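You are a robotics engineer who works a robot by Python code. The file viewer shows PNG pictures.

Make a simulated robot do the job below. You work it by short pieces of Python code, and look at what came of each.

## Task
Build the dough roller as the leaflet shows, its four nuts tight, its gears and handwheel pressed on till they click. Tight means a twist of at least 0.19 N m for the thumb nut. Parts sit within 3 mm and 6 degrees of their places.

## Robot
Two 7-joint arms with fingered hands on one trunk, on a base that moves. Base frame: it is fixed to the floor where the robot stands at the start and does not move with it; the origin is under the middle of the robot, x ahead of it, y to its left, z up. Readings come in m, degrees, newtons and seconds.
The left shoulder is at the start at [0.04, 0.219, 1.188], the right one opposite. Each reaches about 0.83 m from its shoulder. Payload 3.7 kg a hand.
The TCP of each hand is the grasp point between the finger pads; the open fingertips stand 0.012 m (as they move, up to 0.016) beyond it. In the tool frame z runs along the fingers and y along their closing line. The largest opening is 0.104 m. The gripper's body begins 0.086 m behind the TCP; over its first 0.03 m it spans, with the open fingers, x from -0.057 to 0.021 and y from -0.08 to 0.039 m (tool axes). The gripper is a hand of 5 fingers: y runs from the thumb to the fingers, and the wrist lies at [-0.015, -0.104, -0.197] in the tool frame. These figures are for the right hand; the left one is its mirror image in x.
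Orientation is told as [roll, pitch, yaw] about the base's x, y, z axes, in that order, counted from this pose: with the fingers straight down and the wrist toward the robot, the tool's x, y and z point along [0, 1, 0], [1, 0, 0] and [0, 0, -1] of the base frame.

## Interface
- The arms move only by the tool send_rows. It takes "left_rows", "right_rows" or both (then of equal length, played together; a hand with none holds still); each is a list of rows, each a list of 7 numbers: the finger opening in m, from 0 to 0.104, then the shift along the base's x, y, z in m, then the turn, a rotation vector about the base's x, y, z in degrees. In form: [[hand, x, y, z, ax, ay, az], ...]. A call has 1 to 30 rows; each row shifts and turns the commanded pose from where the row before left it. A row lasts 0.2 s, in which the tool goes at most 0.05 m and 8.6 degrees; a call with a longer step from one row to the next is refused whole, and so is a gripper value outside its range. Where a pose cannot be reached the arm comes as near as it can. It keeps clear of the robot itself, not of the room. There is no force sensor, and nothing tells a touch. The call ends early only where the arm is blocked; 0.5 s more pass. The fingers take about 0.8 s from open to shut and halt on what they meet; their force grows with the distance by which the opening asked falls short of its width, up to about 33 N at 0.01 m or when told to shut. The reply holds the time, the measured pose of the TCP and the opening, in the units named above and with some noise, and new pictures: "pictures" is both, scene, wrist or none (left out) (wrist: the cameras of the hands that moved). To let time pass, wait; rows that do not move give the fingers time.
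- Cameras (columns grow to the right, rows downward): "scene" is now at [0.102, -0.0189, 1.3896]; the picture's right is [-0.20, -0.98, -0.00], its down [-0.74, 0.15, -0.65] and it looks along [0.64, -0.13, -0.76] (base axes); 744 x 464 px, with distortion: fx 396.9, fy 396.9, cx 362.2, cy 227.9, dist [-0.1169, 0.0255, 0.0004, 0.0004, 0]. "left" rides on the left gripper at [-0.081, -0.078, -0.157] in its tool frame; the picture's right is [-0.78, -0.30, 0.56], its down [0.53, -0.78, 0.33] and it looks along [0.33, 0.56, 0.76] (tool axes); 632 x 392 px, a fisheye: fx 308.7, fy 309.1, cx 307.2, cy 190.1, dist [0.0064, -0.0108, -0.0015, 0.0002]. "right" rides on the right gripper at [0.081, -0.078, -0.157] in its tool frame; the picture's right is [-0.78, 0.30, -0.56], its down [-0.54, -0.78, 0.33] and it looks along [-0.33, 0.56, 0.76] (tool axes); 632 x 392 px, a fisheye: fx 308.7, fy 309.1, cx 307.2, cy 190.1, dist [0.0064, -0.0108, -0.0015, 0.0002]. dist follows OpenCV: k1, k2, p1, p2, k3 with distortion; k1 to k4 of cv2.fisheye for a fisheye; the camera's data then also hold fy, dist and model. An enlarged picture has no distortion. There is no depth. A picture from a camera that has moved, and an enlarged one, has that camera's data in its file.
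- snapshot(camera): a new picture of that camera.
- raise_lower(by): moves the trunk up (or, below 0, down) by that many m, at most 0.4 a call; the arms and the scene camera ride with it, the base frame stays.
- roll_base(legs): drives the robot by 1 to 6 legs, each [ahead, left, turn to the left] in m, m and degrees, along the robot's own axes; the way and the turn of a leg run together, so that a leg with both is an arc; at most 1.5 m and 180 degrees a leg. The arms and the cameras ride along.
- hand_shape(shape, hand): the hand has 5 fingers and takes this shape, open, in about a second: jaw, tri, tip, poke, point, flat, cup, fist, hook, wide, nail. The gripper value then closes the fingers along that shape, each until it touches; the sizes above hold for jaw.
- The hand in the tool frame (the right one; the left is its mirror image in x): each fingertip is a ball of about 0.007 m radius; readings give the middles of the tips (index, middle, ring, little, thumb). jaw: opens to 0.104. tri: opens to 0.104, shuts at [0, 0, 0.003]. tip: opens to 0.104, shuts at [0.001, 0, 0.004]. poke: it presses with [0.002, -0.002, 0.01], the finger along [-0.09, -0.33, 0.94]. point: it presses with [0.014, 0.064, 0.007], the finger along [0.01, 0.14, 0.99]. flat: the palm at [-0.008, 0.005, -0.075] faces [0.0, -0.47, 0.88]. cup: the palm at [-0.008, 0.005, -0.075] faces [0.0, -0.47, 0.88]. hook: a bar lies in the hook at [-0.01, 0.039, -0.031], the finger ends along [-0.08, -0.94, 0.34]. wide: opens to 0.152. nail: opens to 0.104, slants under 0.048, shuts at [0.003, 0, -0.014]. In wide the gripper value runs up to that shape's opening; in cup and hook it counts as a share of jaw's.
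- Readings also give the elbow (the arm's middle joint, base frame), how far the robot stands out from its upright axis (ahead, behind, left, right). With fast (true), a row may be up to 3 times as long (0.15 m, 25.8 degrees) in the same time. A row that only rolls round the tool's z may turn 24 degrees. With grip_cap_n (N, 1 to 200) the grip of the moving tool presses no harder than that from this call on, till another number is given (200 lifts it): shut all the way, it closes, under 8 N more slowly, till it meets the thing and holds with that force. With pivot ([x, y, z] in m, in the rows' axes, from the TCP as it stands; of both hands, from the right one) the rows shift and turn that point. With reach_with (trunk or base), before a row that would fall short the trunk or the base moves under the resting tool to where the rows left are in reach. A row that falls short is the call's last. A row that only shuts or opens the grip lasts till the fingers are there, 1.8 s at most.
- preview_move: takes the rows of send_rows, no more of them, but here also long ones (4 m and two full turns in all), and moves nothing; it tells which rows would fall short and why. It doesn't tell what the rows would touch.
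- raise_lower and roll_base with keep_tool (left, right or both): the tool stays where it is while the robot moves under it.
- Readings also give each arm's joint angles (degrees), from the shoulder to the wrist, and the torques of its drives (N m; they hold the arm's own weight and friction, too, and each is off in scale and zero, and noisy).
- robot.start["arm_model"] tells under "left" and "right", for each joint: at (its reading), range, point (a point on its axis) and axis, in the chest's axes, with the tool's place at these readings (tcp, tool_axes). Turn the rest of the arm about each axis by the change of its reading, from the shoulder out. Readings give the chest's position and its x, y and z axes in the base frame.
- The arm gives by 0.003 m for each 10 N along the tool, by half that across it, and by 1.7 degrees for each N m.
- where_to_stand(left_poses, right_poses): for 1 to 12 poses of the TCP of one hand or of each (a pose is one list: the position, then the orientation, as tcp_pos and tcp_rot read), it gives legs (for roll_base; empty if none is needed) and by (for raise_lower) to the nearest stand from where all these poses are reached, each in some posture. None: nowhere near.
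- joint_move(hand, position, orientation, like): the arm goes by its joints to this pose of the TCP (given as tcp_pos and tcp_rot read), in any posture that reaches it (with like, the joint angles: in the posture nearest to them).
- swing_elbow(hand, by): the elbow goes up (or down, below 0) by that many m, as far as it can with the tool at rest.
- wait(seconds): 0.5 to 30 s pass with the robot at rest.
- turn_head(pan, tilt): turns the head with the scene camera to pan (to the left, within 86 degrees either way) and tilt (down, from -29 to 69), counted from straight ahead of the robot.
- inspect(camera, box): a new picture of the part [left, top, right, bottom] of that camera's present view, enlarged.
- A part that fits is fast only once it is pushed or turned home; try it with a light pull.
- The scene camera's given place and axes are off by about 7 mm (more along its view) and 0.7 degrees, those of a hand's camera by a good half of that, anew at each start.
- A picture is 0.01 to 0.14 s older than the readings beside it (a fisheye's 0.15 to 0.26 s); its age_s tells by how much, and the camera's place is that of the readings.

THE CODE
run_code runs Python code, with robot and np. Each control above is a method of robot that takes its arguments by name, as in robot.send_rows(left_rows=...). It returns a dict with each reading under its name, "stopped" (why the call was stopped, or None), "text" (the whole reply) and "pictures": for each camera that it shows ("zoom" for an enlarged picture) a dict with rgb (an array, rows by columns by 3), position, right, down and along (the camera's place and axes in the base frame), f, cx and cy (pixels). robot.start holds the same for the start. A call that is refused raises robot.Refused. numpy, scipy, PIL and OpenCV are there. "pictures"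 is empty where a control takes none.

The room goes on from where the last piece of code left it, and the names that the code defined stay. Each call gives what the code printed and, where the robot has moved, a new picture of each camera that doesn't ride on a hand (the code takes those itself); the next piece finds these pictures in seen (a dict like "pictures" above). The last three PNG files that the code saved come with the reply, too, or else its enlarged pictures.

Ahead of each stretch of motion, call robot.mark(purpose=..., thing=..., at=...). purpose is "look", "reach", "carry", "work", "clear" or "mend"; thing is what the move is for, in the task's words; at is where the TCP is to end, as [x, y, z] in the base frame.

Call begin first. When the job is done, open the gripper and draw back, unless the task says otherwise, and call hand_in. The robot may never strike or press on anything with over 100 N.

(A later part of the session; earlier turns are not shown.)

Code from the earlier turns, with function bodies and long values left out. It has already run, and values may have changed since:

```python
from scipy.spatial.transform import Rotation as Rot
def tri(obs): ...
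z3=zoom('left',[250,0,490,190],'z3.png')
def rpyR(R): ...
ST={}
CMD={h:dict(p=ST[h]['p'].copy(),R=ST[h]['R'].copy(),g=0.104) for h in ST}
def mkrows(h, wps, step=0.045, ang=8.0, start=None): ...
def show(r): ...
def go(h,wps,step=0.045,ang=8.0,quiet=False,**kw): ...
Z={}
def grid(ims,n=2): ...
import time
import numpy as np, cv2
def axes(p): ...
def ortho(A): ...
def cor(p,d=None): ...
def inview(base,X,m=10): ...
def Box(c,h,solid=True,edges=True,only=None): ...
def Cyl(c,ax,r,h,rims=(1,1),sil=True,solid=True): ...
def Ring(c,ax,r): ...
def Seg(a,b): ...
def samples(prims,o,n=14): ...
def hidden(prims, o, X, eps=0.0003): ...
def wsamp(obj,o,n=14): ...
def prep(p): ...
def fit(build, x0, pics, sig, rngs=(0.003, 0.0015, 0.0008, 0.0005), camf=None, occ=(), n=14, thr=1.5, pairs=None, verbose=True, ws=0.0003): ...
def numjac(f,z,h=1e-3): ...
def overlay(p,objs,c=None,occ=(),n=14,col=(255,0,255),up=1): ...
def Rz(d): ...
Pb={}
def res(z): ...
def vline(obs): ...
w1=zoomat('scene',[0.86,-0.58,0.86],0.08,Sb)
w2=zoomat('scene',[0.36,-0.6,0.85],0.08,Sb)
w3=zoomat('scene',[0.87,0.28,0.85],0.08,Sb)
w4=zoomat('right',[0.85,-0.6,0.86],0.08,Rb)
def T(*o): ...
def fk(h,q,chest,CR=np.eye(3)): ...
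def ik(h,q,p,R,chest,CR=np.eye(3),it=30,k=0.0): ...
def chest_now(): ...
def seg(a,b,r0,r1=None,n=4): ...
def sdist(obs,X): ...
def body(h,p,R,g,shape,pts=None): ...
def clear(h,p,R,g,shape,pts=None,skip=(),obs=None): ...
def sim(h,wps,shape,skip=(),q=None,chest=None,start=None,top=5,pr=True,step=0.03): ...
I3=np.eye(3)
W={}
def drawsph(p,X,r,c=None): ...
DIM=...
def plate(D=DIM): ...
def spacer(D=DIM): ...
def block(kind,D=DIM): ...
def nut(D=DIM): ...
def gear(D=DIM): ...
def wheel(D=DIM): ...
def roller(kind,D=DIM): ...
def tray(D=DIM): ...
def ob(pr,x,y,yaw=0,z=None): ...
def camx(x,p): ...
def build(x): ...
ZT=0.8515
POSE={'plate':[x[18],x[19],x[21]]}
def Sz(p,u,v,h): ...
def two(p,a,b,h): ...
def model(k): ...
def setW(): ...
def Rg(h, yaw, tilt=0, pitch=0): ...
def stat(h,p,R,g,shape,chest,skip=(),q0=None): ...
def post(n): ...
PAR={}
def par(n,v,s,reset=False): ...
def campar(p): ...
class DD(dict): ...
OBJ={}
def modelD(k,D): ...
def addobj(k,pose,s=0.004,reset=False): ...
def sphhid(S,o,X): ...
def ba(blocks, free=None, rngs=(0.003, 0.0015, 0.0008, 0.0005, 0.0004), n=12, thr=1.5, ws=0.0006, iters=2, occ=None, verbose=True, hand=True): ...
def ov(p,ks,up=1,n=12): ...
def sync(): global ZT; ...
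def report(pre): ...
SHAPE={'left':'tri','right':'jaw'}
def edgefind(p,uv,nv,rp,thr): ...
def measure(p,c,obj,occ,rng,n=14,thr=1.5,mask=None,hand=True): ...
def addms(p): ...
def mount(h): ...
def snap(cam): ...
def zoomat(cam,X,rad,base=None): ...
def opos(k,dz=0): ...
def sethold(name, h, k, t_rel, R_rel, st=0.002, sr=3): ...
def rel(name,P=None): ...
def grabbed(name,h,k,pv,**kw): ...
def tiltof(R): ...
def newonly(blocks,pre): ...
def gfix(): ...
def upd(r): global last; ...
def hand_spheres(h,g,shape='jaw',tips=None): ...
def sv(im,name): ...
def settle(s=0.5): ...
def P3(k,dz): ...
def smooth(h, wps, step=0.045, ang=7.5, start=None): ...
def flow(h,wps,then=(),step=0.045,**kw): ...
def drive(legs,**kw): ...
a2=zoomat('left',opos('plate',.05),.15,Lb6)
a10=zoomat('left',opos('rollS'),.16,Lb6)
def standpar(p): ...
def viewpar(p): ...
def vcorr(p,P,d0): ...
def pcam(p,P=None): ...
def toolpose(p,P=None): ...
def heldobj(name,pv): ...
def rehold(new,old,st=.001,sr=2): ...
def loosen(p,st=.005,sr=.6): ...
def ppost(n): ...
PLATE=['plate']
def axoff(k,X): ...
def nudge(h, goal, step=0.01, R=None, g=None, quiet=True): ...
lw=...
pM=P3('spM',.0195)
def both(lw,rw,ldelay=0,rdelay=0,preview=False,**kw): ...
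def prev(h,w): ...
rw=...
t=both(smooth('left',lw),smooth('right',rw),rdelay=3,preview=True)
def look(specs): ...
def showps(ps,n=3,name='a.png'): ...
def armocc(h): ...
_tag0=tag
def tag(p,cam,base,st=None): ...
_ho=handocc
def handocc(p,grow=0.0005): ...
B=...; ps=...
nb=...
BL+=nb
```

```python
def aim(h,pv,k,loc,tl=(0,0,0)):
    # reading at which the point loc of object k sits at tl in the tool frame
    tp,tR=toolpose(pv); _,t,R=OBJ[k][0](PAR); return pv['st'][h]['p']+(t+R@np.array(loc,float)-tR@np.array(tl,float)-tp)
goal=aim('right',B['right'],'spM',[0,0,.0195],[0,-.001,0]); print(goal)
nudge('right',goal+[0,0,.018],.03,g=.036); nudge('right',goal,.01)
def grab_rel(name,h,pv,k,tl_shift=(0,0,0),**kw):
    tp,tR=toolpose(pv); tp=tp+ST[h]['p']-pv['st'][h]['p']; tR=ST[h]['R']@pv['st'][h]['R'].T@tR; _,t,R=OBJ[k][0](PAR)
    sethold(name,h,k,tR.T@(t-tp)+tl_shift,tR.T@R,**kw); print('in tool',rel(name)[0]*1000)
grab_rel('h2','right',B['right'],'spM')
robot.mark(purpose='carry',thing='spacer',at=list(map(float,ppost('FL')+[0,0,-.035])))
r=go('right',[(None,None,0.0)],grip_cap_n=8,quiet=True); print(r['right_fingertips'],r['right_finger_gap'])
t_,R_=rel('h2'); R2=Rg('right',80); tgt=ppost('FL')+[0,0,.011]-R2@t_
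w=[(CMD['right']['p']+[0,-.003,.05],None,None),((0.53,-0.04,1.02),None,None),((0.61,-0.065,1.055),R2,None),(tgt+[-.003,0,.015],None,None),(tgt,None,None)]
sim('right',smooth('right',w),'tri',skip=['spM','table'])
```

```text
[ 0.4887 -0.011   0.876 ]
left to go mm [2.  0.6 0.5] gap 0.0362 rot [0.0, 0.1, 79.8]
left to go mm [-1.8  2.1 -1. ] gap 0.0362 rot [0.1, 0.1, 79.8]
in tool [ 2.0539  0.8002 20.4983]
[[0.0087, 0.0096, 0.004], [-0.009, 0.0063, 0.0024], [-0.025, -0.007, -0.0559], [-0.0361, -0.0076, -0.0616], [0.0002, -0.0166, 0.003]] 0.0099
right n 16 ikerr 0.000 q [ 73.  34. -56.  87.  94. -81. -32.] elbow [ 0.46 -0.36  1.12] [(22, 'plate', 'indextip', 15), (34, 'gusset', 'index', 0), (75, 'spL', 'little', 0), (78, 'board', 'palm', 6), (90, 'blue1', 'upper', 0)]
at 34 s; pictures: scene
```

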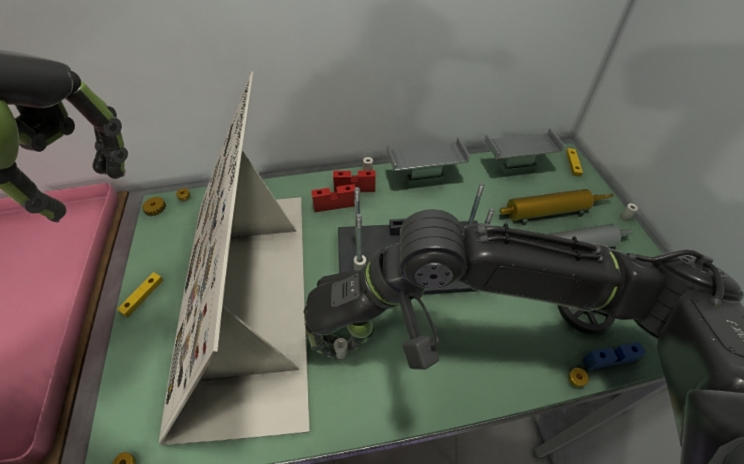

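```python
def circum(tips):
    a,b,c=[np.array(tips[i][:2]) for i in(0,1,4)]; A=2*np.array([b-a,c-a]); x=np.linalg.solve(A,[b@b-a@a,c@c-a@a]); return x,np.linalg.norm(x-a)
cc,rad=circum(r['right_fingertips']); print(cc,rad)
sethold('h2','right','spM',[cc[0],cc[1]-.0004,t_[2]],R_,.002,4); t_,R_=rel('h2'); tgt=ppost('FL')+[0,0,.011]-R2@t_
w=[(CMD['right']['p']+[0,-.003,.05],None,None),((0.53,-0.04,1.02),None,None),((0.61,-0.065,1.055),R2,None),(tgt+[-.003,0,.015],None,None),(tgt,None,None)]
flow('right',w,quiet=True); r=settle(); show(r); cc,rad=circum(r['right_fingertips']); print(cc,rad,r['right_fingertips'])
def lookpost(h,name,X,others=('scene','left'),rad=.036,extra=()):
    pv=snap(h); k=heldobj(name,pv); ps=[];nb=[]
    for cam in(h,)+tuple(others):
        b=pv if cam==h else snap(cam); p=zoomat(cam,X+[0,0,.010],rad*(1 if cam==h else 1.1),b); p['ks']=[k,PLATE[0]]; ps.append(p); nb+=[(p,k),(p,PLATE[0])]
        p=zoomat(cam,opos(PLATE[0],.05)*.5+X*.5-[0,0,.03],.09,b); p['ks']=[PLATE[0]]; p['occ']=[W[q] for q in W if q in POSE and len(POSE[q])>3]+[W['board']]; nb.append((p,PLATE[0]))
    ba(nb,free=newonly(nb,[name+'.']),rngs=(.005,.004,.002,.0008),verbose=False); print(ba.stats)
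    return pv,k,ps,nb
pv,k,ps,nb=lookpost('right','h2',ppost('FL')); print(rel('h2')[0]*1000,axoff(k,ppost('FL'))); showps(ps)
```

```text
[ 0.0018 -0.0026] 0.01404572544466278
left [0.5197 0.1806 1.1912] [ -0.1   0.  -35.1] gap 0.0382 err [-0.3  0.6  1.2]
right [ 0.6659 -0.0671  1.0345] [ 0.   0.  79.8] gap 0.0064 err [0.4 0.7 1.7]
[ 0.0026 -0.0027] 0.013833209195317647 [[0.0086, 0.0098, 0.0035], [-0.0093, 0.0043, 0.0036], [-0.0249, -0.0041, -0.0651], [-0.0364, -0.0047, -0.0701], [0.0002, -0.0163, 0.0034]]
[('h2@36.8', 'right', 95, 0.14), ('plate', 'right', 32, 0.2), ('plate', 'right', 317, 0.25), ('h2@36.8', 'scene', 108, 0.16), ('plate', 'scene', 40, 0.17), ('plate', 'scene', 397, 0.14), ('h2@36.8', 'left', 94, 0.19), ('plate', 'left', 125, 0.22), ('plate', 'left', 377, 0.18)]
[ 2.2209 -2.9012 20.4169] (array([-1.0249,  0.873 , 12.6429]), array([-1.7013,  1.231 ]))
at 37 s; pictures: scene, a.png
```

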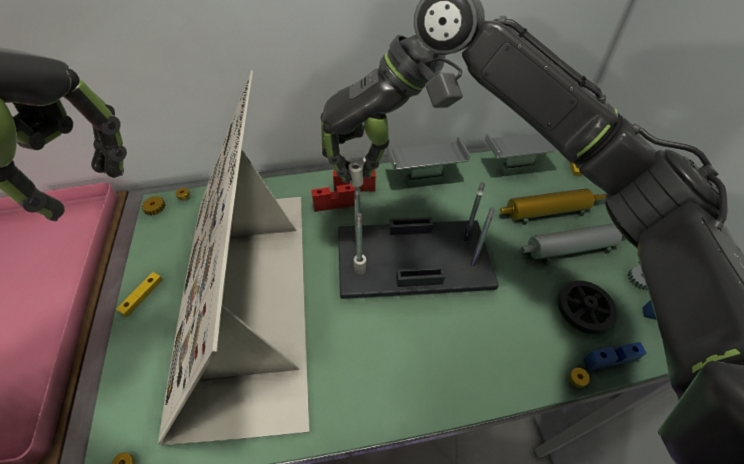

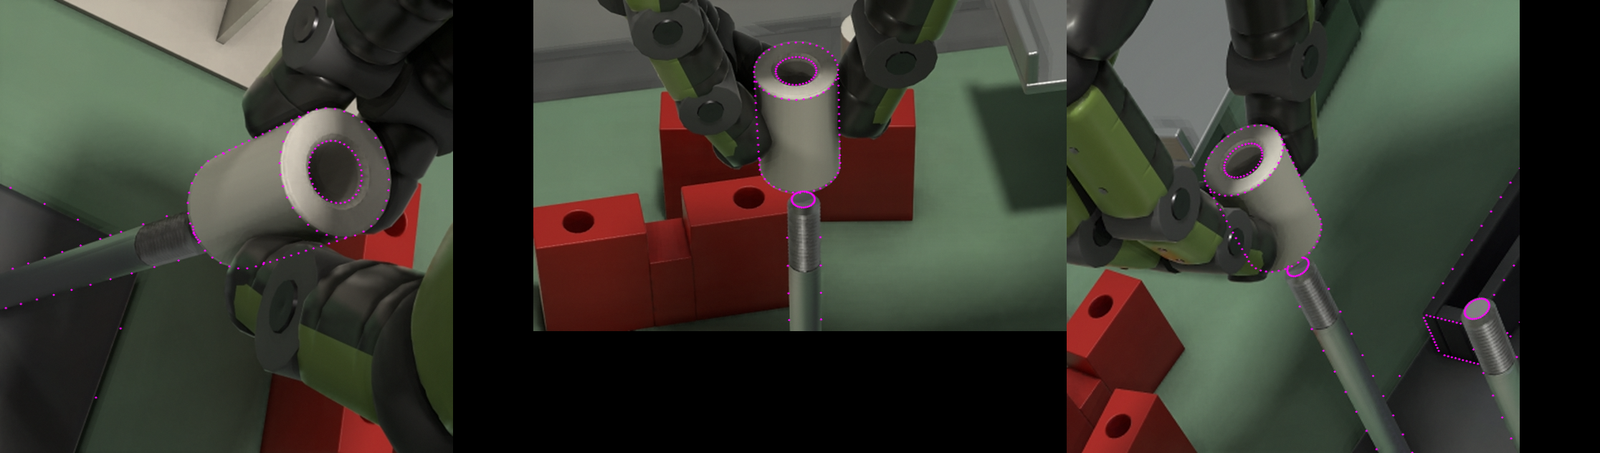

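```python
BL+=nb
def uprot(R,axis=2,target=(0,0,1.)):
    a=R[:,axis]; b=np.array(target,float); v=np.cross(a,b); return Rot.from_rotvec(v/max(np.linalg.norm(v),1e-9)*np.arccos(np.clip(a@b,-1,1))).as_matrix()
def align(h,pv,k,X,dR=None,loc=(0,0,0)):
    # commanded pose that puts the point loc of the held object on X, upright
    tp,tR=toolpose(pv); _,t,R=OBJ[k][0](PAR); t=t+R@np.array(loc,float); dR=uprot(R) if dR is None else dR
    d=X-t+(dR-I3)@(tp-t); return CMD[h]['p']+d,dR@CMD[h]['R'],pv['st'][h]['p']+d
p0,R0_,g0=align('right',pv,k,ppost('FL'))
r=go('right',[(p0+[0,0,.005],R0_,None,.005),(p0+[0,0,-.008],None,None,.004)],quiet=True); r=settle(); print((g0-ST['right']['p'])*1000,r['right_fingertips'])
b=snap('right'); k2=heldobj('h2',b); c1=zoomat('right',ppost('FL')+[0,0,.005],.036,b); c2=zoomat('scene',ppost('FL'),.04)
sv(grid([ov(c1,[k2,'plate']),ov(c2,[k2,'plate'])],2),'a.png')
```

```text
[1.8326 0.4874 8.0207] [[0.0086, 0.0098, 0.0035], [-0.0092, 0.0051, 0.0023], [-0.0249, -0.0041, -0.0651], [-0.0364, -0.0047, -0.0701], [0.0002, -0.0152, 0.0031]]
at 39 s; pictures: scene, a.png
```

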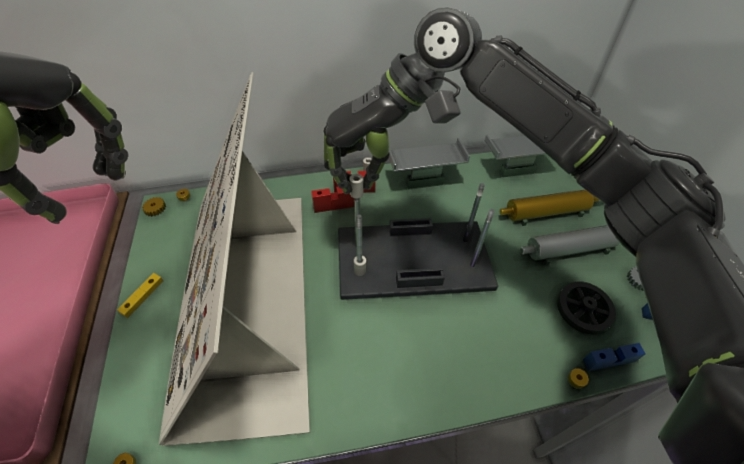

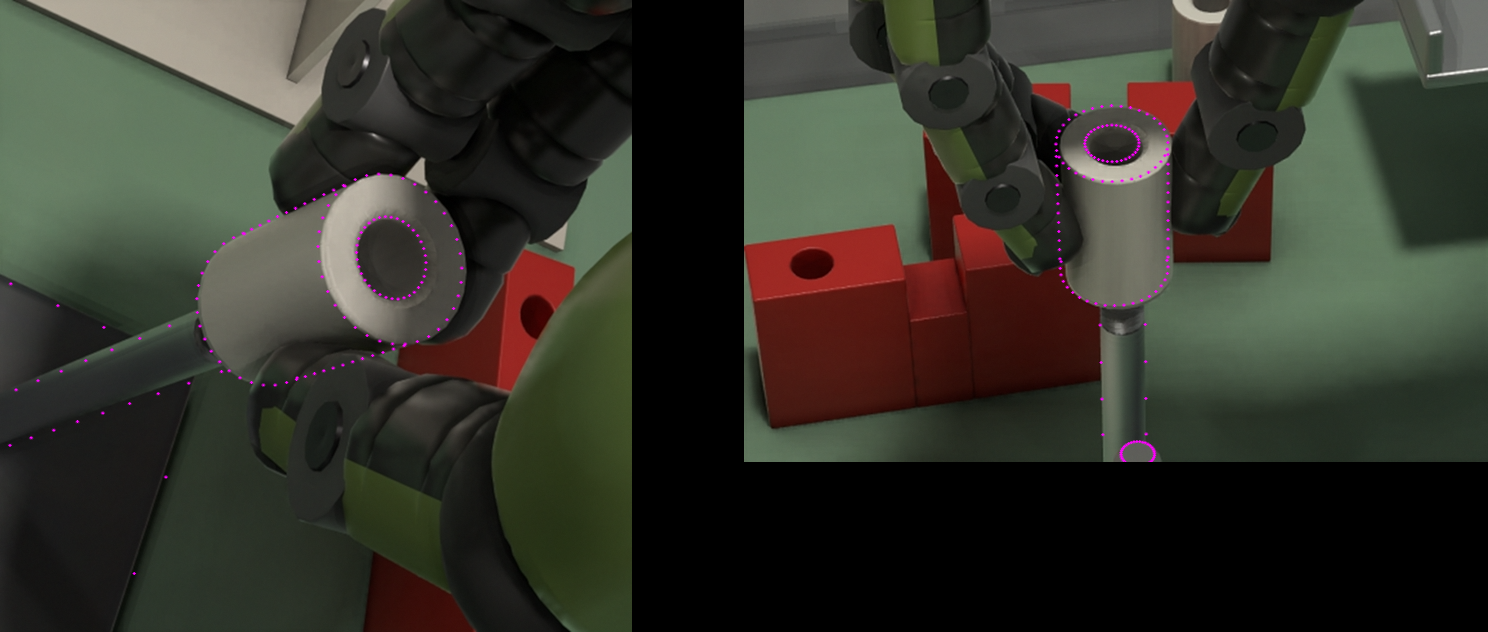

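```python
print(clear('right',g0+[0,0,-.055],CMD['right']['R'],.028,'tri',skip=['spM'])[:3])
r=go('right',[(p0+[.001,0,-.055],None,None,.012)],quiet=True); print((g0-ST['right']['p'])*1000)
robot.mark(purpose='clear',thing='spacer',at=list(map(float,g0+[0,0,.04])))
r=go('right',[(None,None,.028)],quiet=True); r=settle()
POSE['spM']=list(ppost('FL')[:2])+[0,ZT+DIM['T']]; sync()
c3=zoomat('scene',ppost('FL')+[0,0,-.06],.08); c4=zoomat('scene',ST['right']['p']+[0,0,.05],.07); c5=zoomat('left',ST['right']['p']+[0,0,.05],.08); c6=zoomat('scene',opos('tray1',.03),.08)
def dh(p):
    S=handocc(p); return drawsph(p,S[:,:3],S[:,3],pcam(p))
sv(grid([c3,dh(c4),dh(c5),ov(c6,['tray1'])],2),'a.png')
```

```text
[(7, 'plate', 'thumbtip'), (71, 'spL', 'indextip'), (92, 'gusset', 'middle')]
[-0.3674  2.1874 54.8207]
at 42 s; pictures: scene, a.png
```

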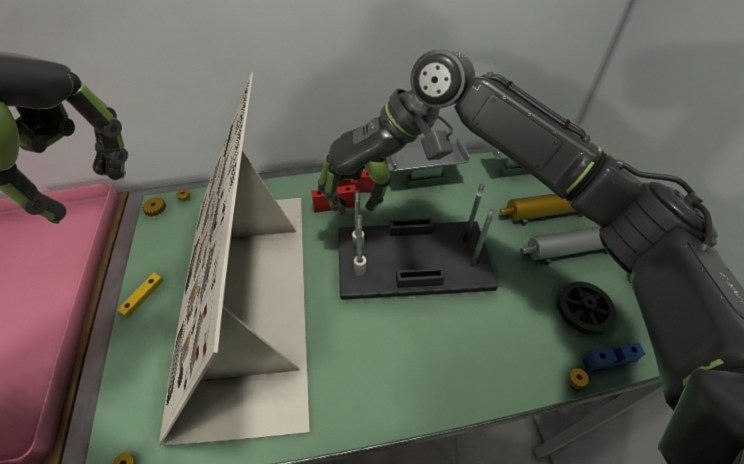

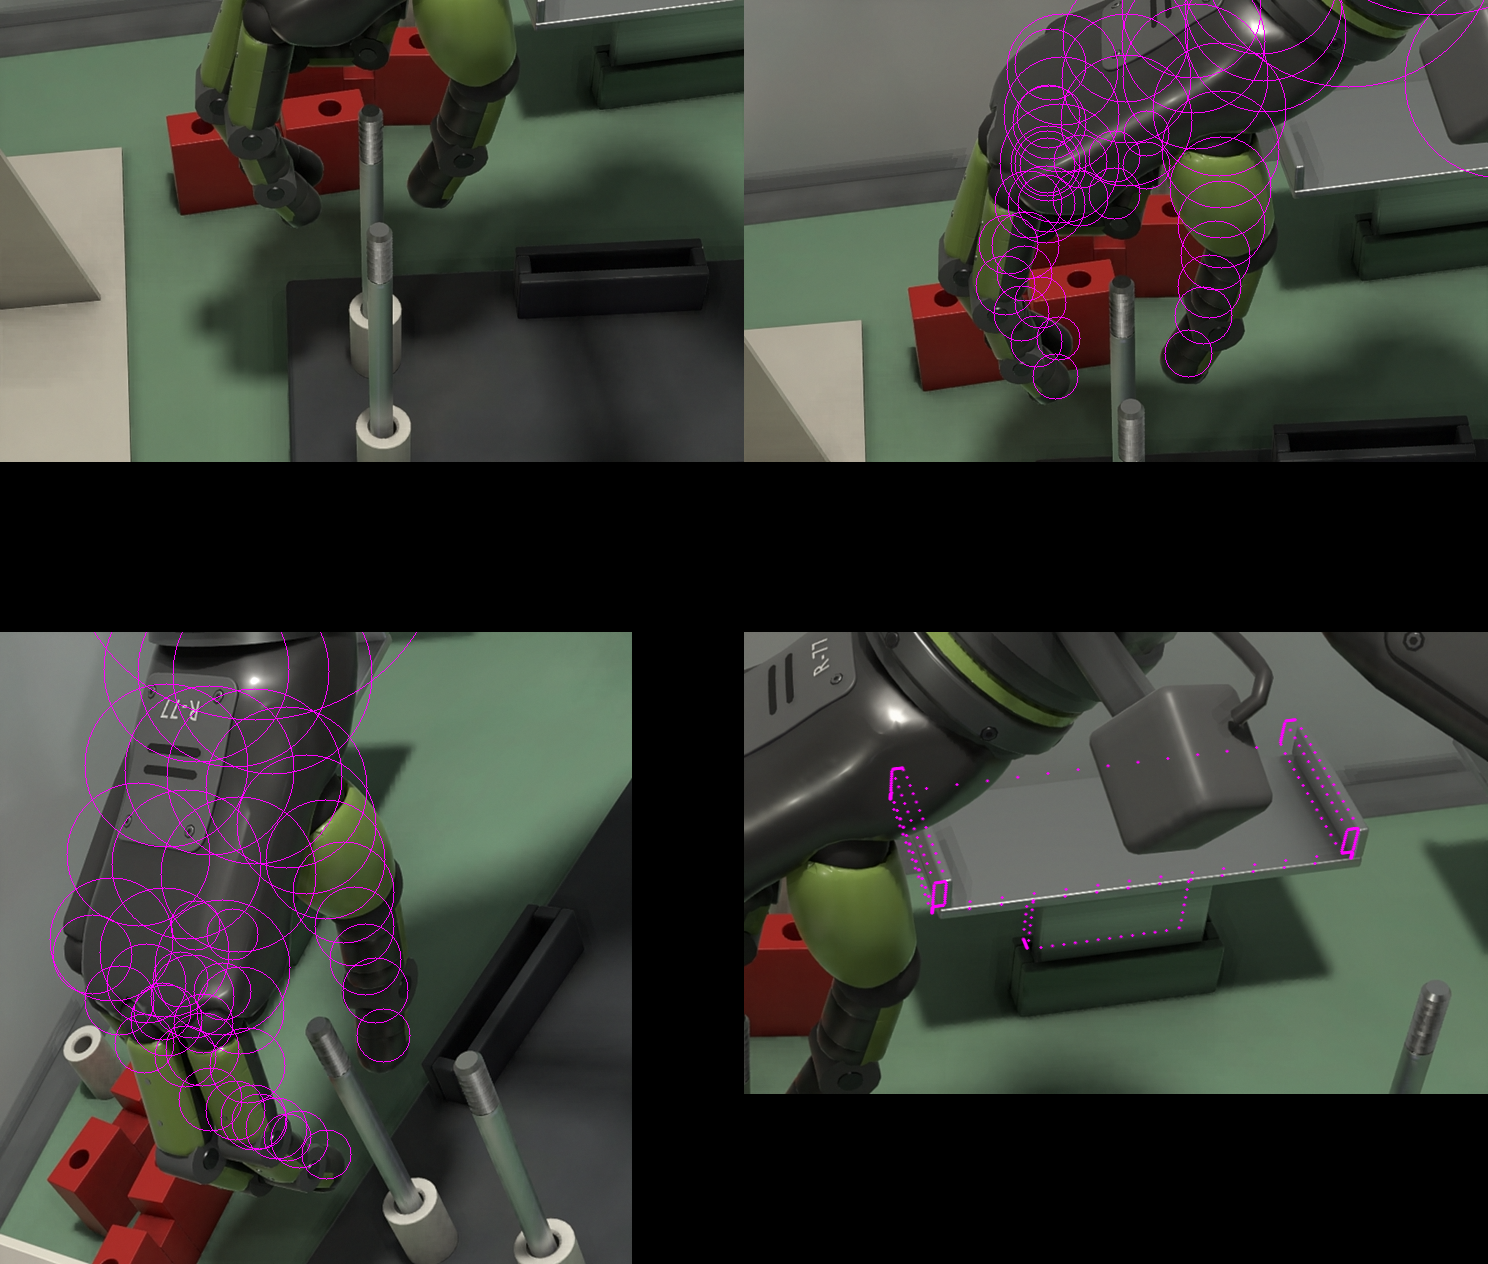

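```python
tp,tR=ST['right']['p'],ST['right']['R']; print(ST['right']['tips'])
e1=zoomat('scene',tp+tR@[0,.02,-.03],.04); e2=zoomat('left',tp+tR@[0,.02,-.03],.045); e3=zoomat('right',tp+tR@[0,.01,-.03],.05)
sv(grid([e1,e2,e3],3),'a.png'); print(e1['rgb'].shape)
```

```text
[[ 0.0094  0.0211  0.0043]
 [-0.0076  0.0203  0.0033]
 [-0.0248 -0.007  -0.055 ]
 [-0.0366 -0.0079 -0.0625]
 [-0.0003 -0.0221  0.0027]]
(462, 744, 3)
at 42 s; pictures: a.png
```

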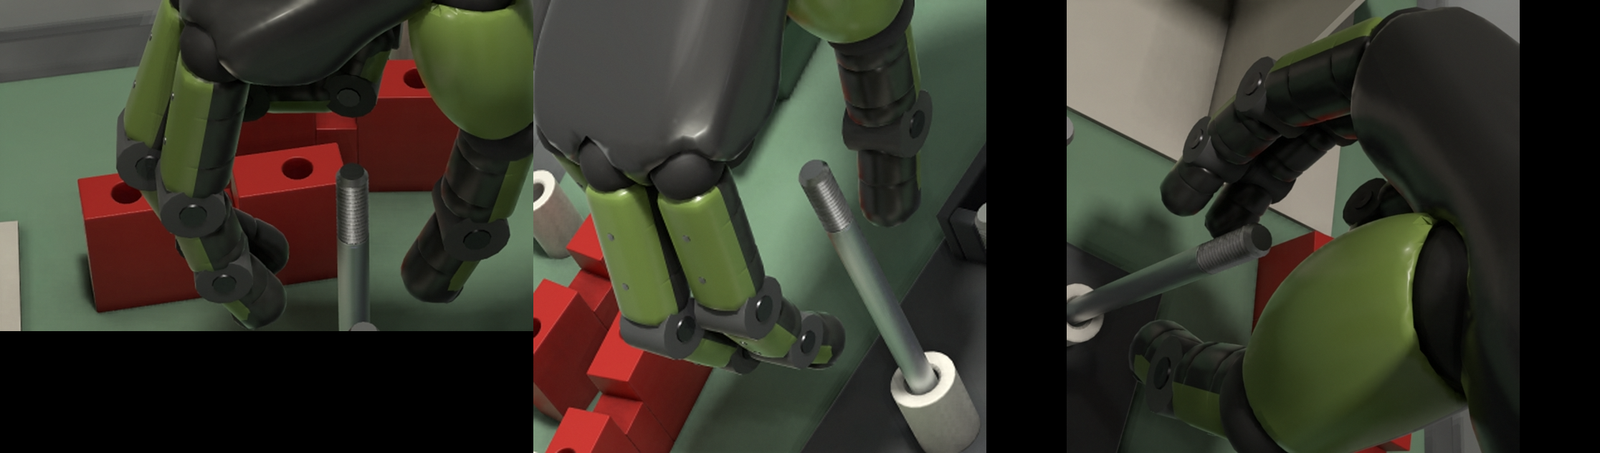

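```python
f_=744/533.33
def TT(*o):
    X,e=tri([(pcam(p),(u-533.33*i)*f_,v*f_) for (p,i,u,v) in o]); return (tR.T@(X-tp)*1000).round(1),np.round(np.array(e)*1000,1)
print('idx PIP',TT((e1,0,193,217),(e2,1,764,308),(e3,2,1254,83)))
print('idx DIP',TT((e1,0,223,286),(e2,1,808,343),(e3,2,1196,140)))
print('mid PIP',TT((e1,0,149,166),(e2,1,684,331)))
print('idx MCP',TT((e1,0,203,47),(e2,1,686,175)))
print('thumb IP',TT((e1,0,478,240),(e2,1,917,123),(e3,2,1162,374)))
print('ring DIP?',TT((e1,0,348,97),(e3,2,1370,206)))
print('thumb tip',TT((e1,0,432,272),(e2,1,889,200),(e3,2,1158,345)),'idx tip',TT((e1,0,258,300),(e2,1,822,340),(e3,2,1187,188)))
```

```text
idx PIP (array([ 18.2,  37.9, -30.9]), array([0.5, 0.2, 0.7]))
idx DIP (array([16. , 31.6, -5.2]), array([0.2, 0.2, 0.4]))
mid PIP (array([ -2. ,  49.5, -27.8]), array([0.4, 0.4]))
idx MCP (array([ 12.1,  33.8, -76.1]), array([0.7, 0.7]))
thumb IP (array([  6.8, -31.4, -12. ]), array([0.1, 0.1, 0.2]))
ring DIP? (array([  2.8,   1.6, -59.4]), array([3.8, 3.8]))
thumb tip (array([ -0.3, -20. ,   6.7]), array([1. , 0.7, 0.6])) idx tip (array([ 8.5, 23.8,  7.2]), array([0.5, 0.9, 1.2]))
at 42 s; pictures: none, as the robot has not moved
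```

```python
def hand_spheres(h,g,shape='jaw',tips=None):
    y0=g/2+0.007; S=[];N=[]
    def add(n,l): S.extend(l); N.extend([n]*len(l))
    if tips is not None:
        tips=np.array(tips).copy()
        if h=='left': tips[:,0]*=-1
    xs=(.009,-.009) if shape=='tri' else (.001,-.009) if shape in('tip','nail') else (.006,-.011)
    for i,(nm,x,xm,zt,on,pa,pb) in enumerate((('index',xs[0],.012,.004,1,.027,.53),('middle',xs[1],-.009,.004,shape in('jaw','tri'),.0405,.43),('ring',-.028,-.029,0,shape=='jaw',.035,.48),('little',-.043,-.047,-.014,shape=='jaw',.026,.5))):
        mcp=np.array([xm,.034-(.004 if i==3 else 0),-.075-(.006 if i==3 else 0)]); y=y0
        if on:
            if tips is not None: x,y,zt=tips[i]
            tip=np.array([x,y+.001,zt+.001]); pip=np.array([(x+xm)/2,pa+pb*y,-.030+(zt-.004)*.7]); dip=np.array([x,.014+.85*y+(.003 if i==1 else 0),zt-.009])
        else:
            pip=np.array([xm*.95,.018,-.033-(.009 if i==3 else 0)]); dip=np.array([xm*.9,-.005,-.038-(.008 if i==3 else 0)]); tip=np.array([xm*.82,-.007,-.056])
        add(nm,seg(mcp,pip,.010,.0085,4)+seg(pip,dip,.0085,.008,3)[1:]); add(nm+'tip',[list(tip)+[.007]])
    y=y0 if tips is None else -tips[4][1]
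    add('thumb',seg([0,-.028,-.095],[0,-.024-.48*y,-.052],.019,.014,4)+seg([0,-.024-.48*y,-.052],[0,-.013-.83*y,-.012],.011,.0085,4)[1:]); add('thumbtip',[[0,-y,.0045,.0075]])
    for x in(.006,-.017,-.040): add('palm',seg([x,.027,-.084],[x*.6-.006,-.04,-.12],.017,.022,5))
    add('flange',seg([-.015,-.062,-.142],[-.015,-.104,-.197],.040,.045,3))
    add('camera',[[.086,-.086,-.168,.026],[.045,-.09,-.175,.015]])
    S=np.array(S)
    if h=='left': S[:,0]*=-1
    return S,N
DIM.update(tl=.072,tw=.030,tt=.003,lip=.010,lw=.003,tabl=.032,tabw=.003,to=0.,tz=.061,tabh=.055)
def tray(D=DIM):
    # origin: under the middle of the sheet's lower face
    P=[Box([0,0,D['tt']/2],[D['tw'],D['tl'],D['tt']/2],only=lambda i,m:i==1 or m[2]<0),Box([D['to'],0,-D['tabh']/2],[D['tabw'],D['tabl'],D['tabh']/2],only=lambda i,m:i==2)]
    for s in(-1,1): P.append(Box([0,s*(D['tl']-D['lw']/2),D['tt']+D['lip']/2],[D['tw'],D['lw']/2,D['lip']/2],only=lambda i,m:i==2 or m[2]>0))
    return P
for k_ in('tl','tw','tt','lip','lw','tabl','to','tz'): par('d.'+k_,DIM[k_],.003 if k_ not in('tt','lw') else .0007,True)
par('d.to',0,.006,True)
addobj('tray1',[.812,-.2325,0],.01,True); addobj('tray2',[.812,-.438,0],.01,True)
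t1=zoomat('left',opos('tray1'),.1); t2=zoomat('scene',opos('tray2'),.07)
nb=[(Z['s_tray'],'tray1'),(Z['s_tray'],'tray2'),(a2,'tray1'),(z3,'tray1'),(Pb['r_roll'],'tray2'),(a10,'tray2'),(c6,'tray1')]
ba(nb,free=lambda m:m.startswith(('tray','d.t','d.l')),rngs=(.006,.004,.003,.002,.0008)); report(['tray','d.t','d.l'])
sv(grid([ov(Z['s_tray'],['tray1','tray2']),ov(a2,['tray1']),ov(Pb['r_roll'],['tray2']),ov(c6,['tray1'])],2),'a.png')
for p in(w1,w2,w3): p['stand']=0
print(vline([(w1,515,0),(w1,450,170),(w4,1370-744,774-632),(w4,1140-744,944-632),(a10,(1366-1066.7)*f_,2*f_),(a10,(1316-1066.7)*f_,(636-453)*f_)]))
print(T((w1,430,226),(w4,1070-744,956-632)),T((w1,438,194),(w4,1110-744,960-632)))
```

```text
[('tray1', 'scene', 205, 0.17), ('tray2', 'scene', 227, 0.19), ('tray1', 'left', 192, 0.2), ('tray1', 'left', 209, 0.39), ('tray2', 'right', 181, 0.17), ('tray2', 'left', 228, 0.56), ('tray1', 'scene', 137, 0.15)]
{'tray1.x': (809.4, 0.32), 'tray1.y': (-231.6, 0.1), 'tray1.a': (-0.42, 0.09), 'tray2.x': (807.78, 0.36), 'tray2.y': (-432.48, 0.17), 'tray2.a': (-0.35, 0.1), 'd.tl': (72.23, 0.08), 'd.tw': (29.14, 0.1), 'd.tt': (0.41, 0.21), 'd.lip': (12.1, 0.14), 'd.lw': (3.82, 0.1), 'd.tabl': (31.0, 0.16), 'd.to': (-3.15, 0.54), 'd.tz': (65.03, 0.28)}
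(array([ 0.9093, -0.6401]), array([ 0.0007,  0.0005, -0.0007,  0.0003, -0.001 ,  0.0002]))
(array([ 0.8701, -0.611 ,  0.8569]), [4.3702499015627745e-05, 4.370249901570871e-05]) (array([ 0.9065, -0.6374,  0.8438]), [0.00041237796874284106, 0.00041237796874277774])
at 42 s; pictures: a.png
```

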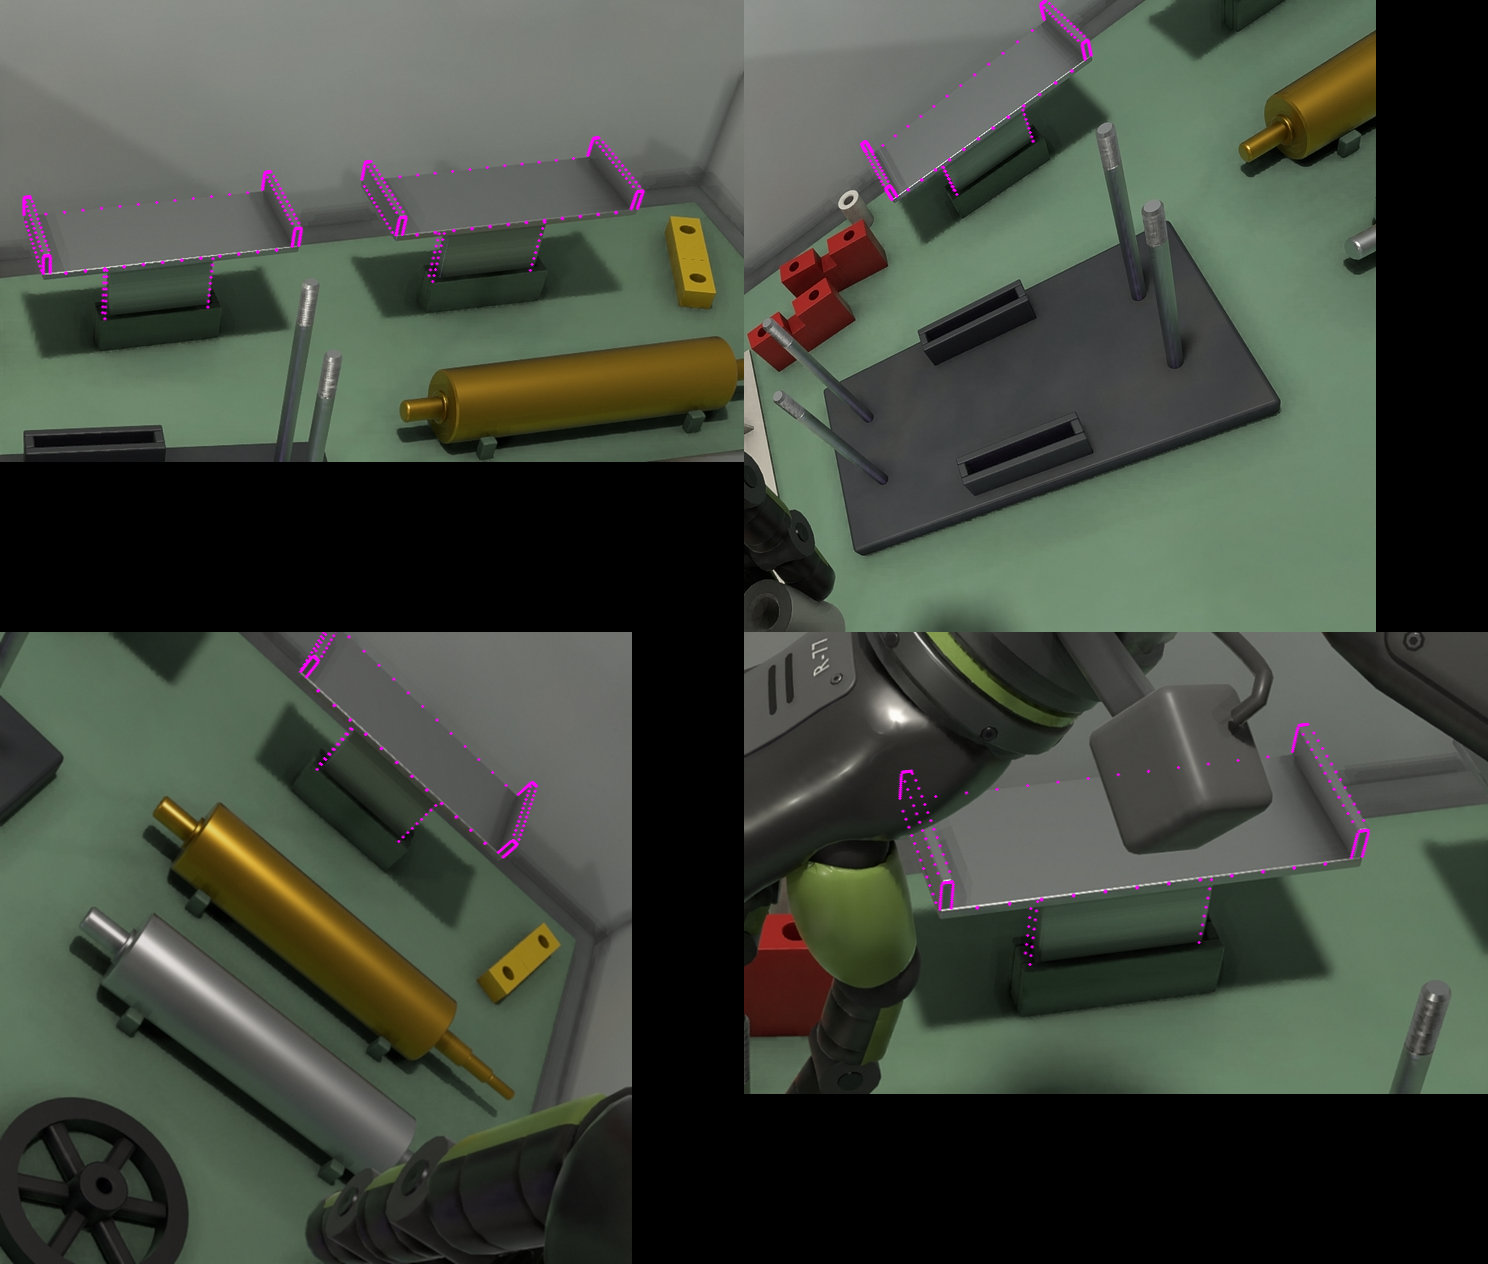

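```python
PAR['d.tz']=.062;PAR['d.tt']=.003; DIM.update(tz=.062,tt=.003)
def setW():
    for k,v in POSE.items():
        z=v[3] if len(v)>3 else ZT+(DIM['rz'] if k.startswith('roll') else DIM['tz'] if k.startswith('tray') else 0)
        W[k]=ob(model(k),v[0],v[1],v[2],z)
    W['table']=([Box([0.628,-0.135,ZT-.02],[.285,.505,.02])],np.zeros(3),I3)
W['backwall']=([Box([.5,0,1],[.5,3,2])],np.array([.909,-.64,0]),Rz(-.3))
W['rightwall']=([Box([0,-.5,1],[3,.5,2])],np.array([.909,-.639,0]),Rz(-.3))
for k in('rollG','rollS','spR'): addobj(k,[POSE[k][0]-.003,POSE[k][1],POSE[k][2]],.01,True)
nb=[(Z['s_roll'],'rollG'),(Z['s_roll'],'rollS'),(Pb['r_roll'],'rollG'),(Pb['r_roll'],'rollS'),(a10,'rollG'),(a10,'rollS'),(Z['s_roll'],'spR'),(a10,'spR')]
ba(nb,free=lambda m:m.startswith(('roll','spR','d.rr','d.rl','d.rz')),rngs=(.008,.005,.003,.002,.0008)); report(['roll','spR','d.rr','d.rl','d.rz']); sync()
def near(p,r=.35):
    return {k:v for k,v in W.items() if k not in POSE or np.linalg.norm(v[1][:2]-np.array(p[:2]))<r}
def gsearch(h,k,p,g,shape,yaws,tilts,pitches,top=8,app=(0,.015,.04,.07),pen=lambda y,t,pi:0.08*abs(t)+0.15*abs(pi),off=(0,-.001,0),along=False):
    obs={q:v for q,v in near(p).items() if q not in(k,'table','pink')}; out=[]
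    for y in yaws:
        for t in tilts:
            for pi in pitches:
                R=Rg(h,y,t,pi); tp=p-R@np.array(off); cl=min(clear(h,tp+(-R[:,2]*a if along else [0,0,a]),R,g,shape,obs=obs)[0] for a in app)
                tb=clear(h,tp,R,g,shape,obs={'table':W['table']})[0][0]
                out.append((round(min(cl[0],tb*3+3,15)-pen(y,t,pi),1),y,t,pi,cl,tb))
    out.sort(reverse=True)
    for o in out[:top]: print(o)
    return out
t0=time.time()
o=gsearch('right','spF',P3('spF',.023),.028,'tri',range(-60,101,10),(-20,-10,0,10,20,30),(0,10,20))
print(); o=gsearch('right','spR',P3('spR',.023),.028,'tri',range(-30,131,10),(0,10,20,30,40),(-20,-10,0,10)); print(time.time()-t0)
```

```text
[('rollG', 'scene', 248, 0.44), ('rollS', 'scene', 197, 0.3), ('rollG', 'right', 219, 0.35), ('rollS', 'right', 102, 0.59), ('rollG', 'left', 252, 0.77), ('rollS', 'left', 207, 0.84), ('spR', 'scene', 116, 0.26), ('spR', 'left', 117, 0.74)]
{'d.rr': (19.99, 0.09), 'd.rl': (79.6, 0.12), 'd.rz': (19.56, 0.18), 'spR.x': (639.83, 0.15), 'spR.y': (-592.08, 0.16), 'spR.a': (0.0, 0.0), 'rollG.x': (684.42, 0.21), 'rollG.y': (-441.12, 0.13), 'rollG.a': (-0.3, 0.07), 'rollS.x': (593.82, 0.18), 'rollS.y': (-440.65, 0.16), 'rollS.a': (-0.56, 0.07)}
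(5.4, 40, 20, 0, (7, 'backwall', 'middle'), 8)
(2.4, 50, 20, 0, (4, 'tray1', 'thumb'), 8)
(1.7, 30, 10, 10, (4, 'backwall', 'middle'), 8)
(1.2, 100, 10, 0, (2, 'tray1', 'thumb'), 10)
(0.9, -30, 20, 10, (4, 'tray1', 'little'), 8)
(0.6, 30, 30, 0, (3, 'red2', 'thumb'), 7)
(0.4, 30, 20, 0, (2, 'backwall', 'middle'), 8)
(0.1, 50, 30, 10, (4, 'plate', 'camera'), 8)

(8.1, -30, 30, 10, (12, 'rollG', 'index'), 8)
(6.6, -30, 30, 0, (9, 'rollG', 'index'), 7)
(6.3, 30, 40, 10, (11, 'rollG', 'index'), 9)
(5.3, -30, 40, 10, (10, 'rollG', 'index'), 9)
(4.9, -20, 20, 10, (8, 'rightwall', 'little'), 8)
(4.9, -30, 20, 10, (8, 'rightwall', 'little'), 8)
(4.8, 40, 40, 0, (8, 'rollG', 'middle'), 6)
(4.1, 30, 30, 10, (8, 'rightwall', 'flange'), 8)
5.663930892944336
at 42 s; pictures: none, as the robot has not moved
```

```python
o=gsearch('right','spF',P3('spF',.023),.027,'tri',range(30,56,3),(14,18,22,26),(0,4,8,12),top=5)
pF=P3('spF',.023)
for (y,t,pi) in[o[0][1:4],(40,20,4)]:
    R_=Rg('right',y,t,pi); w=[(CMD['right']['p']+[0,0,.06],None,None),((0.73,-0.09,1.04),Rg('right',60,10,2),.03),(pF+[-.012,0,.10],R_,.03),(pF+[0,0,.07],None,.028)]
    print(y,t,pi); q,end,_,_=sim('right',smooth('right',w)+[(pF,None,.027)],'tri',skip=['spF','table'],top=6); print(prev('right',smooth('right',w)+[(pF,None,.027)]))
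    for pn,y2 in(('NR',-20),('NR',0),('FR',40),('FR',70)):
        print('    ',pn,y2,end=' '); R3=Rg('right',y2,t,pi); sim('right',smooth('right',[(pF+[0,0,.1],None,.01),(ppost(pn)+[0,0,.06],R3,None),(ppost(pn)+[0,0,.03],None,None)],start=end),'tri',skip=['spF','table'],top=1,q=q,start=end)
        print('       ',[clear('right',ppost(pn)+[0,0,-d],R3,.028,'tri',obs={'p':W['plate']})[0] for d in(.01,.02,.03,.04)])
```

```text
(6.2, 42, 22, 0, (8, 'plate', 'camera'), 8)
(6.0, 39, 18, 4, (8, 'backwall', 'middle'), 10)
(5.6, 42, 18, 0, (7, 'backwall', 'little'), 8)
(5.2, 39, 22, 0, (7, 'backwall', 'middle'), 8)
(4.6, 45, 18, 0, (6, 'tray1', 'thumb'), 8)
42 22 0
right n 20 ikerr 0.000 q [ 68.  19. -68.  53.  52. -48. -14.] elbow [ 0.48 -0.28  1.08] [(7, 'plate', 'camera', 19), (7, 'tray1', 'thumb', 17), (9, 'red2', 'thumb', 19), (10, 'backwall', 'middle', 16), (54, 'red1', 'thumb', 19), (75, 'spM', 'thumbtip', 0)]
every row is in reach
     NR -20 right n 22 ikerr 0.000 q [  89.   51.  -82.  124.   53. -114.   76.] elbow [ 0.41 -0.43  1.19] [(9, 'tray1', 'thumb', 0)]
        [(5, 'p', 'index'), (4, 'p', 'middle'), (-3, 'p', 'middle'), (-4, 'p', 'middle')]
     NR 0 right n 21 ikerr 0.000 q [  74.   57.  -65.  131.   47. -106.   53.] elbow [ 0.38 -0.45  1.15] [(9, 'tray1', 'thumb', 0)]
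        [(5, 'p', 'middle'), (-1, 'p', 'middle'), (-2, 'p', 'middle'), (-3, 'p', 'middle')]
     FR 40 right n 18 ikerr 0.000 q [ 68.  67. -58. 120.  63. -70.   5.] elbow [ 0.32 -0.48  1.15] [(9, 'tray1', 'thumb', 0)]
        [(10, 'p', 'thumbtip'), (10, 'p', 'thumbtip'), (9, 'p', 'ring'), (2, 'p', 'ring')]
     FR 70 right n 19 ikerr 0.000 q [ 64.  70. -53. 111.  91. -62. -41.] elbow [ 0.31 -0.49  1.15] [(9, 'tray1', 'thumb', 0)]
        [(10, 'p', 'thumbtip'), (10, 'p', 'thumbtip'), (9, 'p', 'ring'), (2, 'p', 'ring')]
40 20 4
right n 20 ikerr 0.000 q [ 66.  21. -66.  56.  51. -45. -11.] elbow [ 0.47 -0.29  1.08] [(6, 'plate', 'camera', 19), (7, 'tray1', 'thumb', 17), (8, 'red2', 'thumb', 19), (10, 'backwall', 'middle', 16), (54, 'red1', 'thumb', 19), (75, 'spM', 'thumbtip', 0)]
every row is in reach
     NR -20 right n 22 ikerr 0.000 q [  86.   52.  -81.  128.   49. -114.   77.] elbow [ 0.4  -0.43  1.18] [(9, 'tray1', 'thumb', 0)]
        [(7, 'p', 'index'), (5, 'p', 'index'), (0, 'p', 'middle'), (-2, 'p', 'middle')]
     NR 0 right n 21 ikerr 0.000 q [  70.   59.  -62.  134.   43. -104.   54.] elbow [ 0.37 -0.46  1.14] [(9, 'tray1', 'thumb', 0)]
        [(6, 'p', 'middle'), (0, 'p', 'middle'), (0, 'p', 'middle'), (-3, 'p', 'middle')]
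     FR 40 right n 18 ikerr 0.000 q [ 65.  70. -56. 121.  64. -64.   5.] elbow [ 0.31 -0.49  1.15] [(9, 'tray1', 'thumb', 0)]
        [(9, 'p', 'thumbtip'), (9, 'p', 'thumbtip'), (9, 'p', 'ring'), (2, 'p', 'ring')]
     FR 70 right n 19 ikerr 0.000 q [ 61.  71. -51. 109.  96. -60. -43.] elbow [ 0.3  -0.49  1.15] [(9, 'tray1', 'thumb', 0)]
        [(9, 'p', 'thumbtip'), (9, 'p', 'thumbtip'), (9, 'p', 'ring'), (2, 'p', 'ring')]
at 42 s; pictures: scene
```

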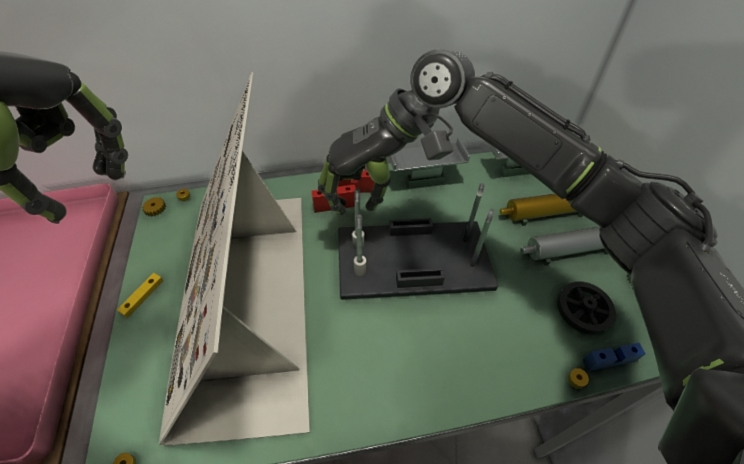

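```python
RF=Rg('right',41,19,2); w=[(CMD['right']['p']+[0,0,.06],None,None),((0.73,-0.09,1.04),Rg('right',60,10,2),.03),(pF+[-.014,0,.10],RF,.03),(pF+[-.003,0,.062],None,.028)]
sim('right',smooth('right',w)+[(pF,None,.027)],'tri',skip=['spF','table'],top=5)
robot.mark(purpose='reach',thing='spacer',at=list(map(float,pF)))
flow('right',w,quiet=True); r=settle(); show(r); print(r['right_joint angles'])
B,ps,nb=look([('right',opos('spF',.015),.045,['spF','red2']),('right',opos('red2',.02),.07,['red1','red2']),('left',opos('spF',.05),.07,['spF','red2']),('scene',opos('spF',.05),.08,['spF','red2'])])
ba(nb,free=newonly(nb,[]),rngs=(.006,.004,.002,.0008)); print((toolpose(B['right'])[0]-ST['right']['p'])*1000)
showps(ps,2)
```

```text
right n 20 ikerr 0.000 q [ 67.  20. -66.  53.  55. -47. -15.] elbow [ 0.48 -0.29  1.08] [(6, 'tray1', 'thumb', 17), (8, 'plate', 'thumbtip', 0), (9, 'backwall', 'middle', 19), (9, 'red2', 'thumb', 19), (56, 'red1', 'thumb', 19)]
left [0.5197 0.1808 1.1912] [ -0.1   0.  -35.1] gap 0.0382 err [-0.3  0.8  1.2]
right [ 0.8559 -0.1275  0.9424] [-19.2  -1.9  40.9] gap 0.0286 err [ 0.1 -0.1  1.2]
[72.0, 22.1, -64.3, 59.3, 54.5, -55.3, -12.1]
[('spF', 'right', 116, 0.11), ('red2', 'right', 119, 0.1), ('red1', 'right', 198, 0.16), ('red2', 'right', 240, 0.07), ('spF', 'left', 106, 0.22), ('red2', 'left', 210, 0.07), ('spF', 'scene', 95, 0.22), ('red2', 'scene', 219, 0.08)]
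[ 0.1066  2.5024 -0.0324]
at 45 s; pictures: scene, a.png
```

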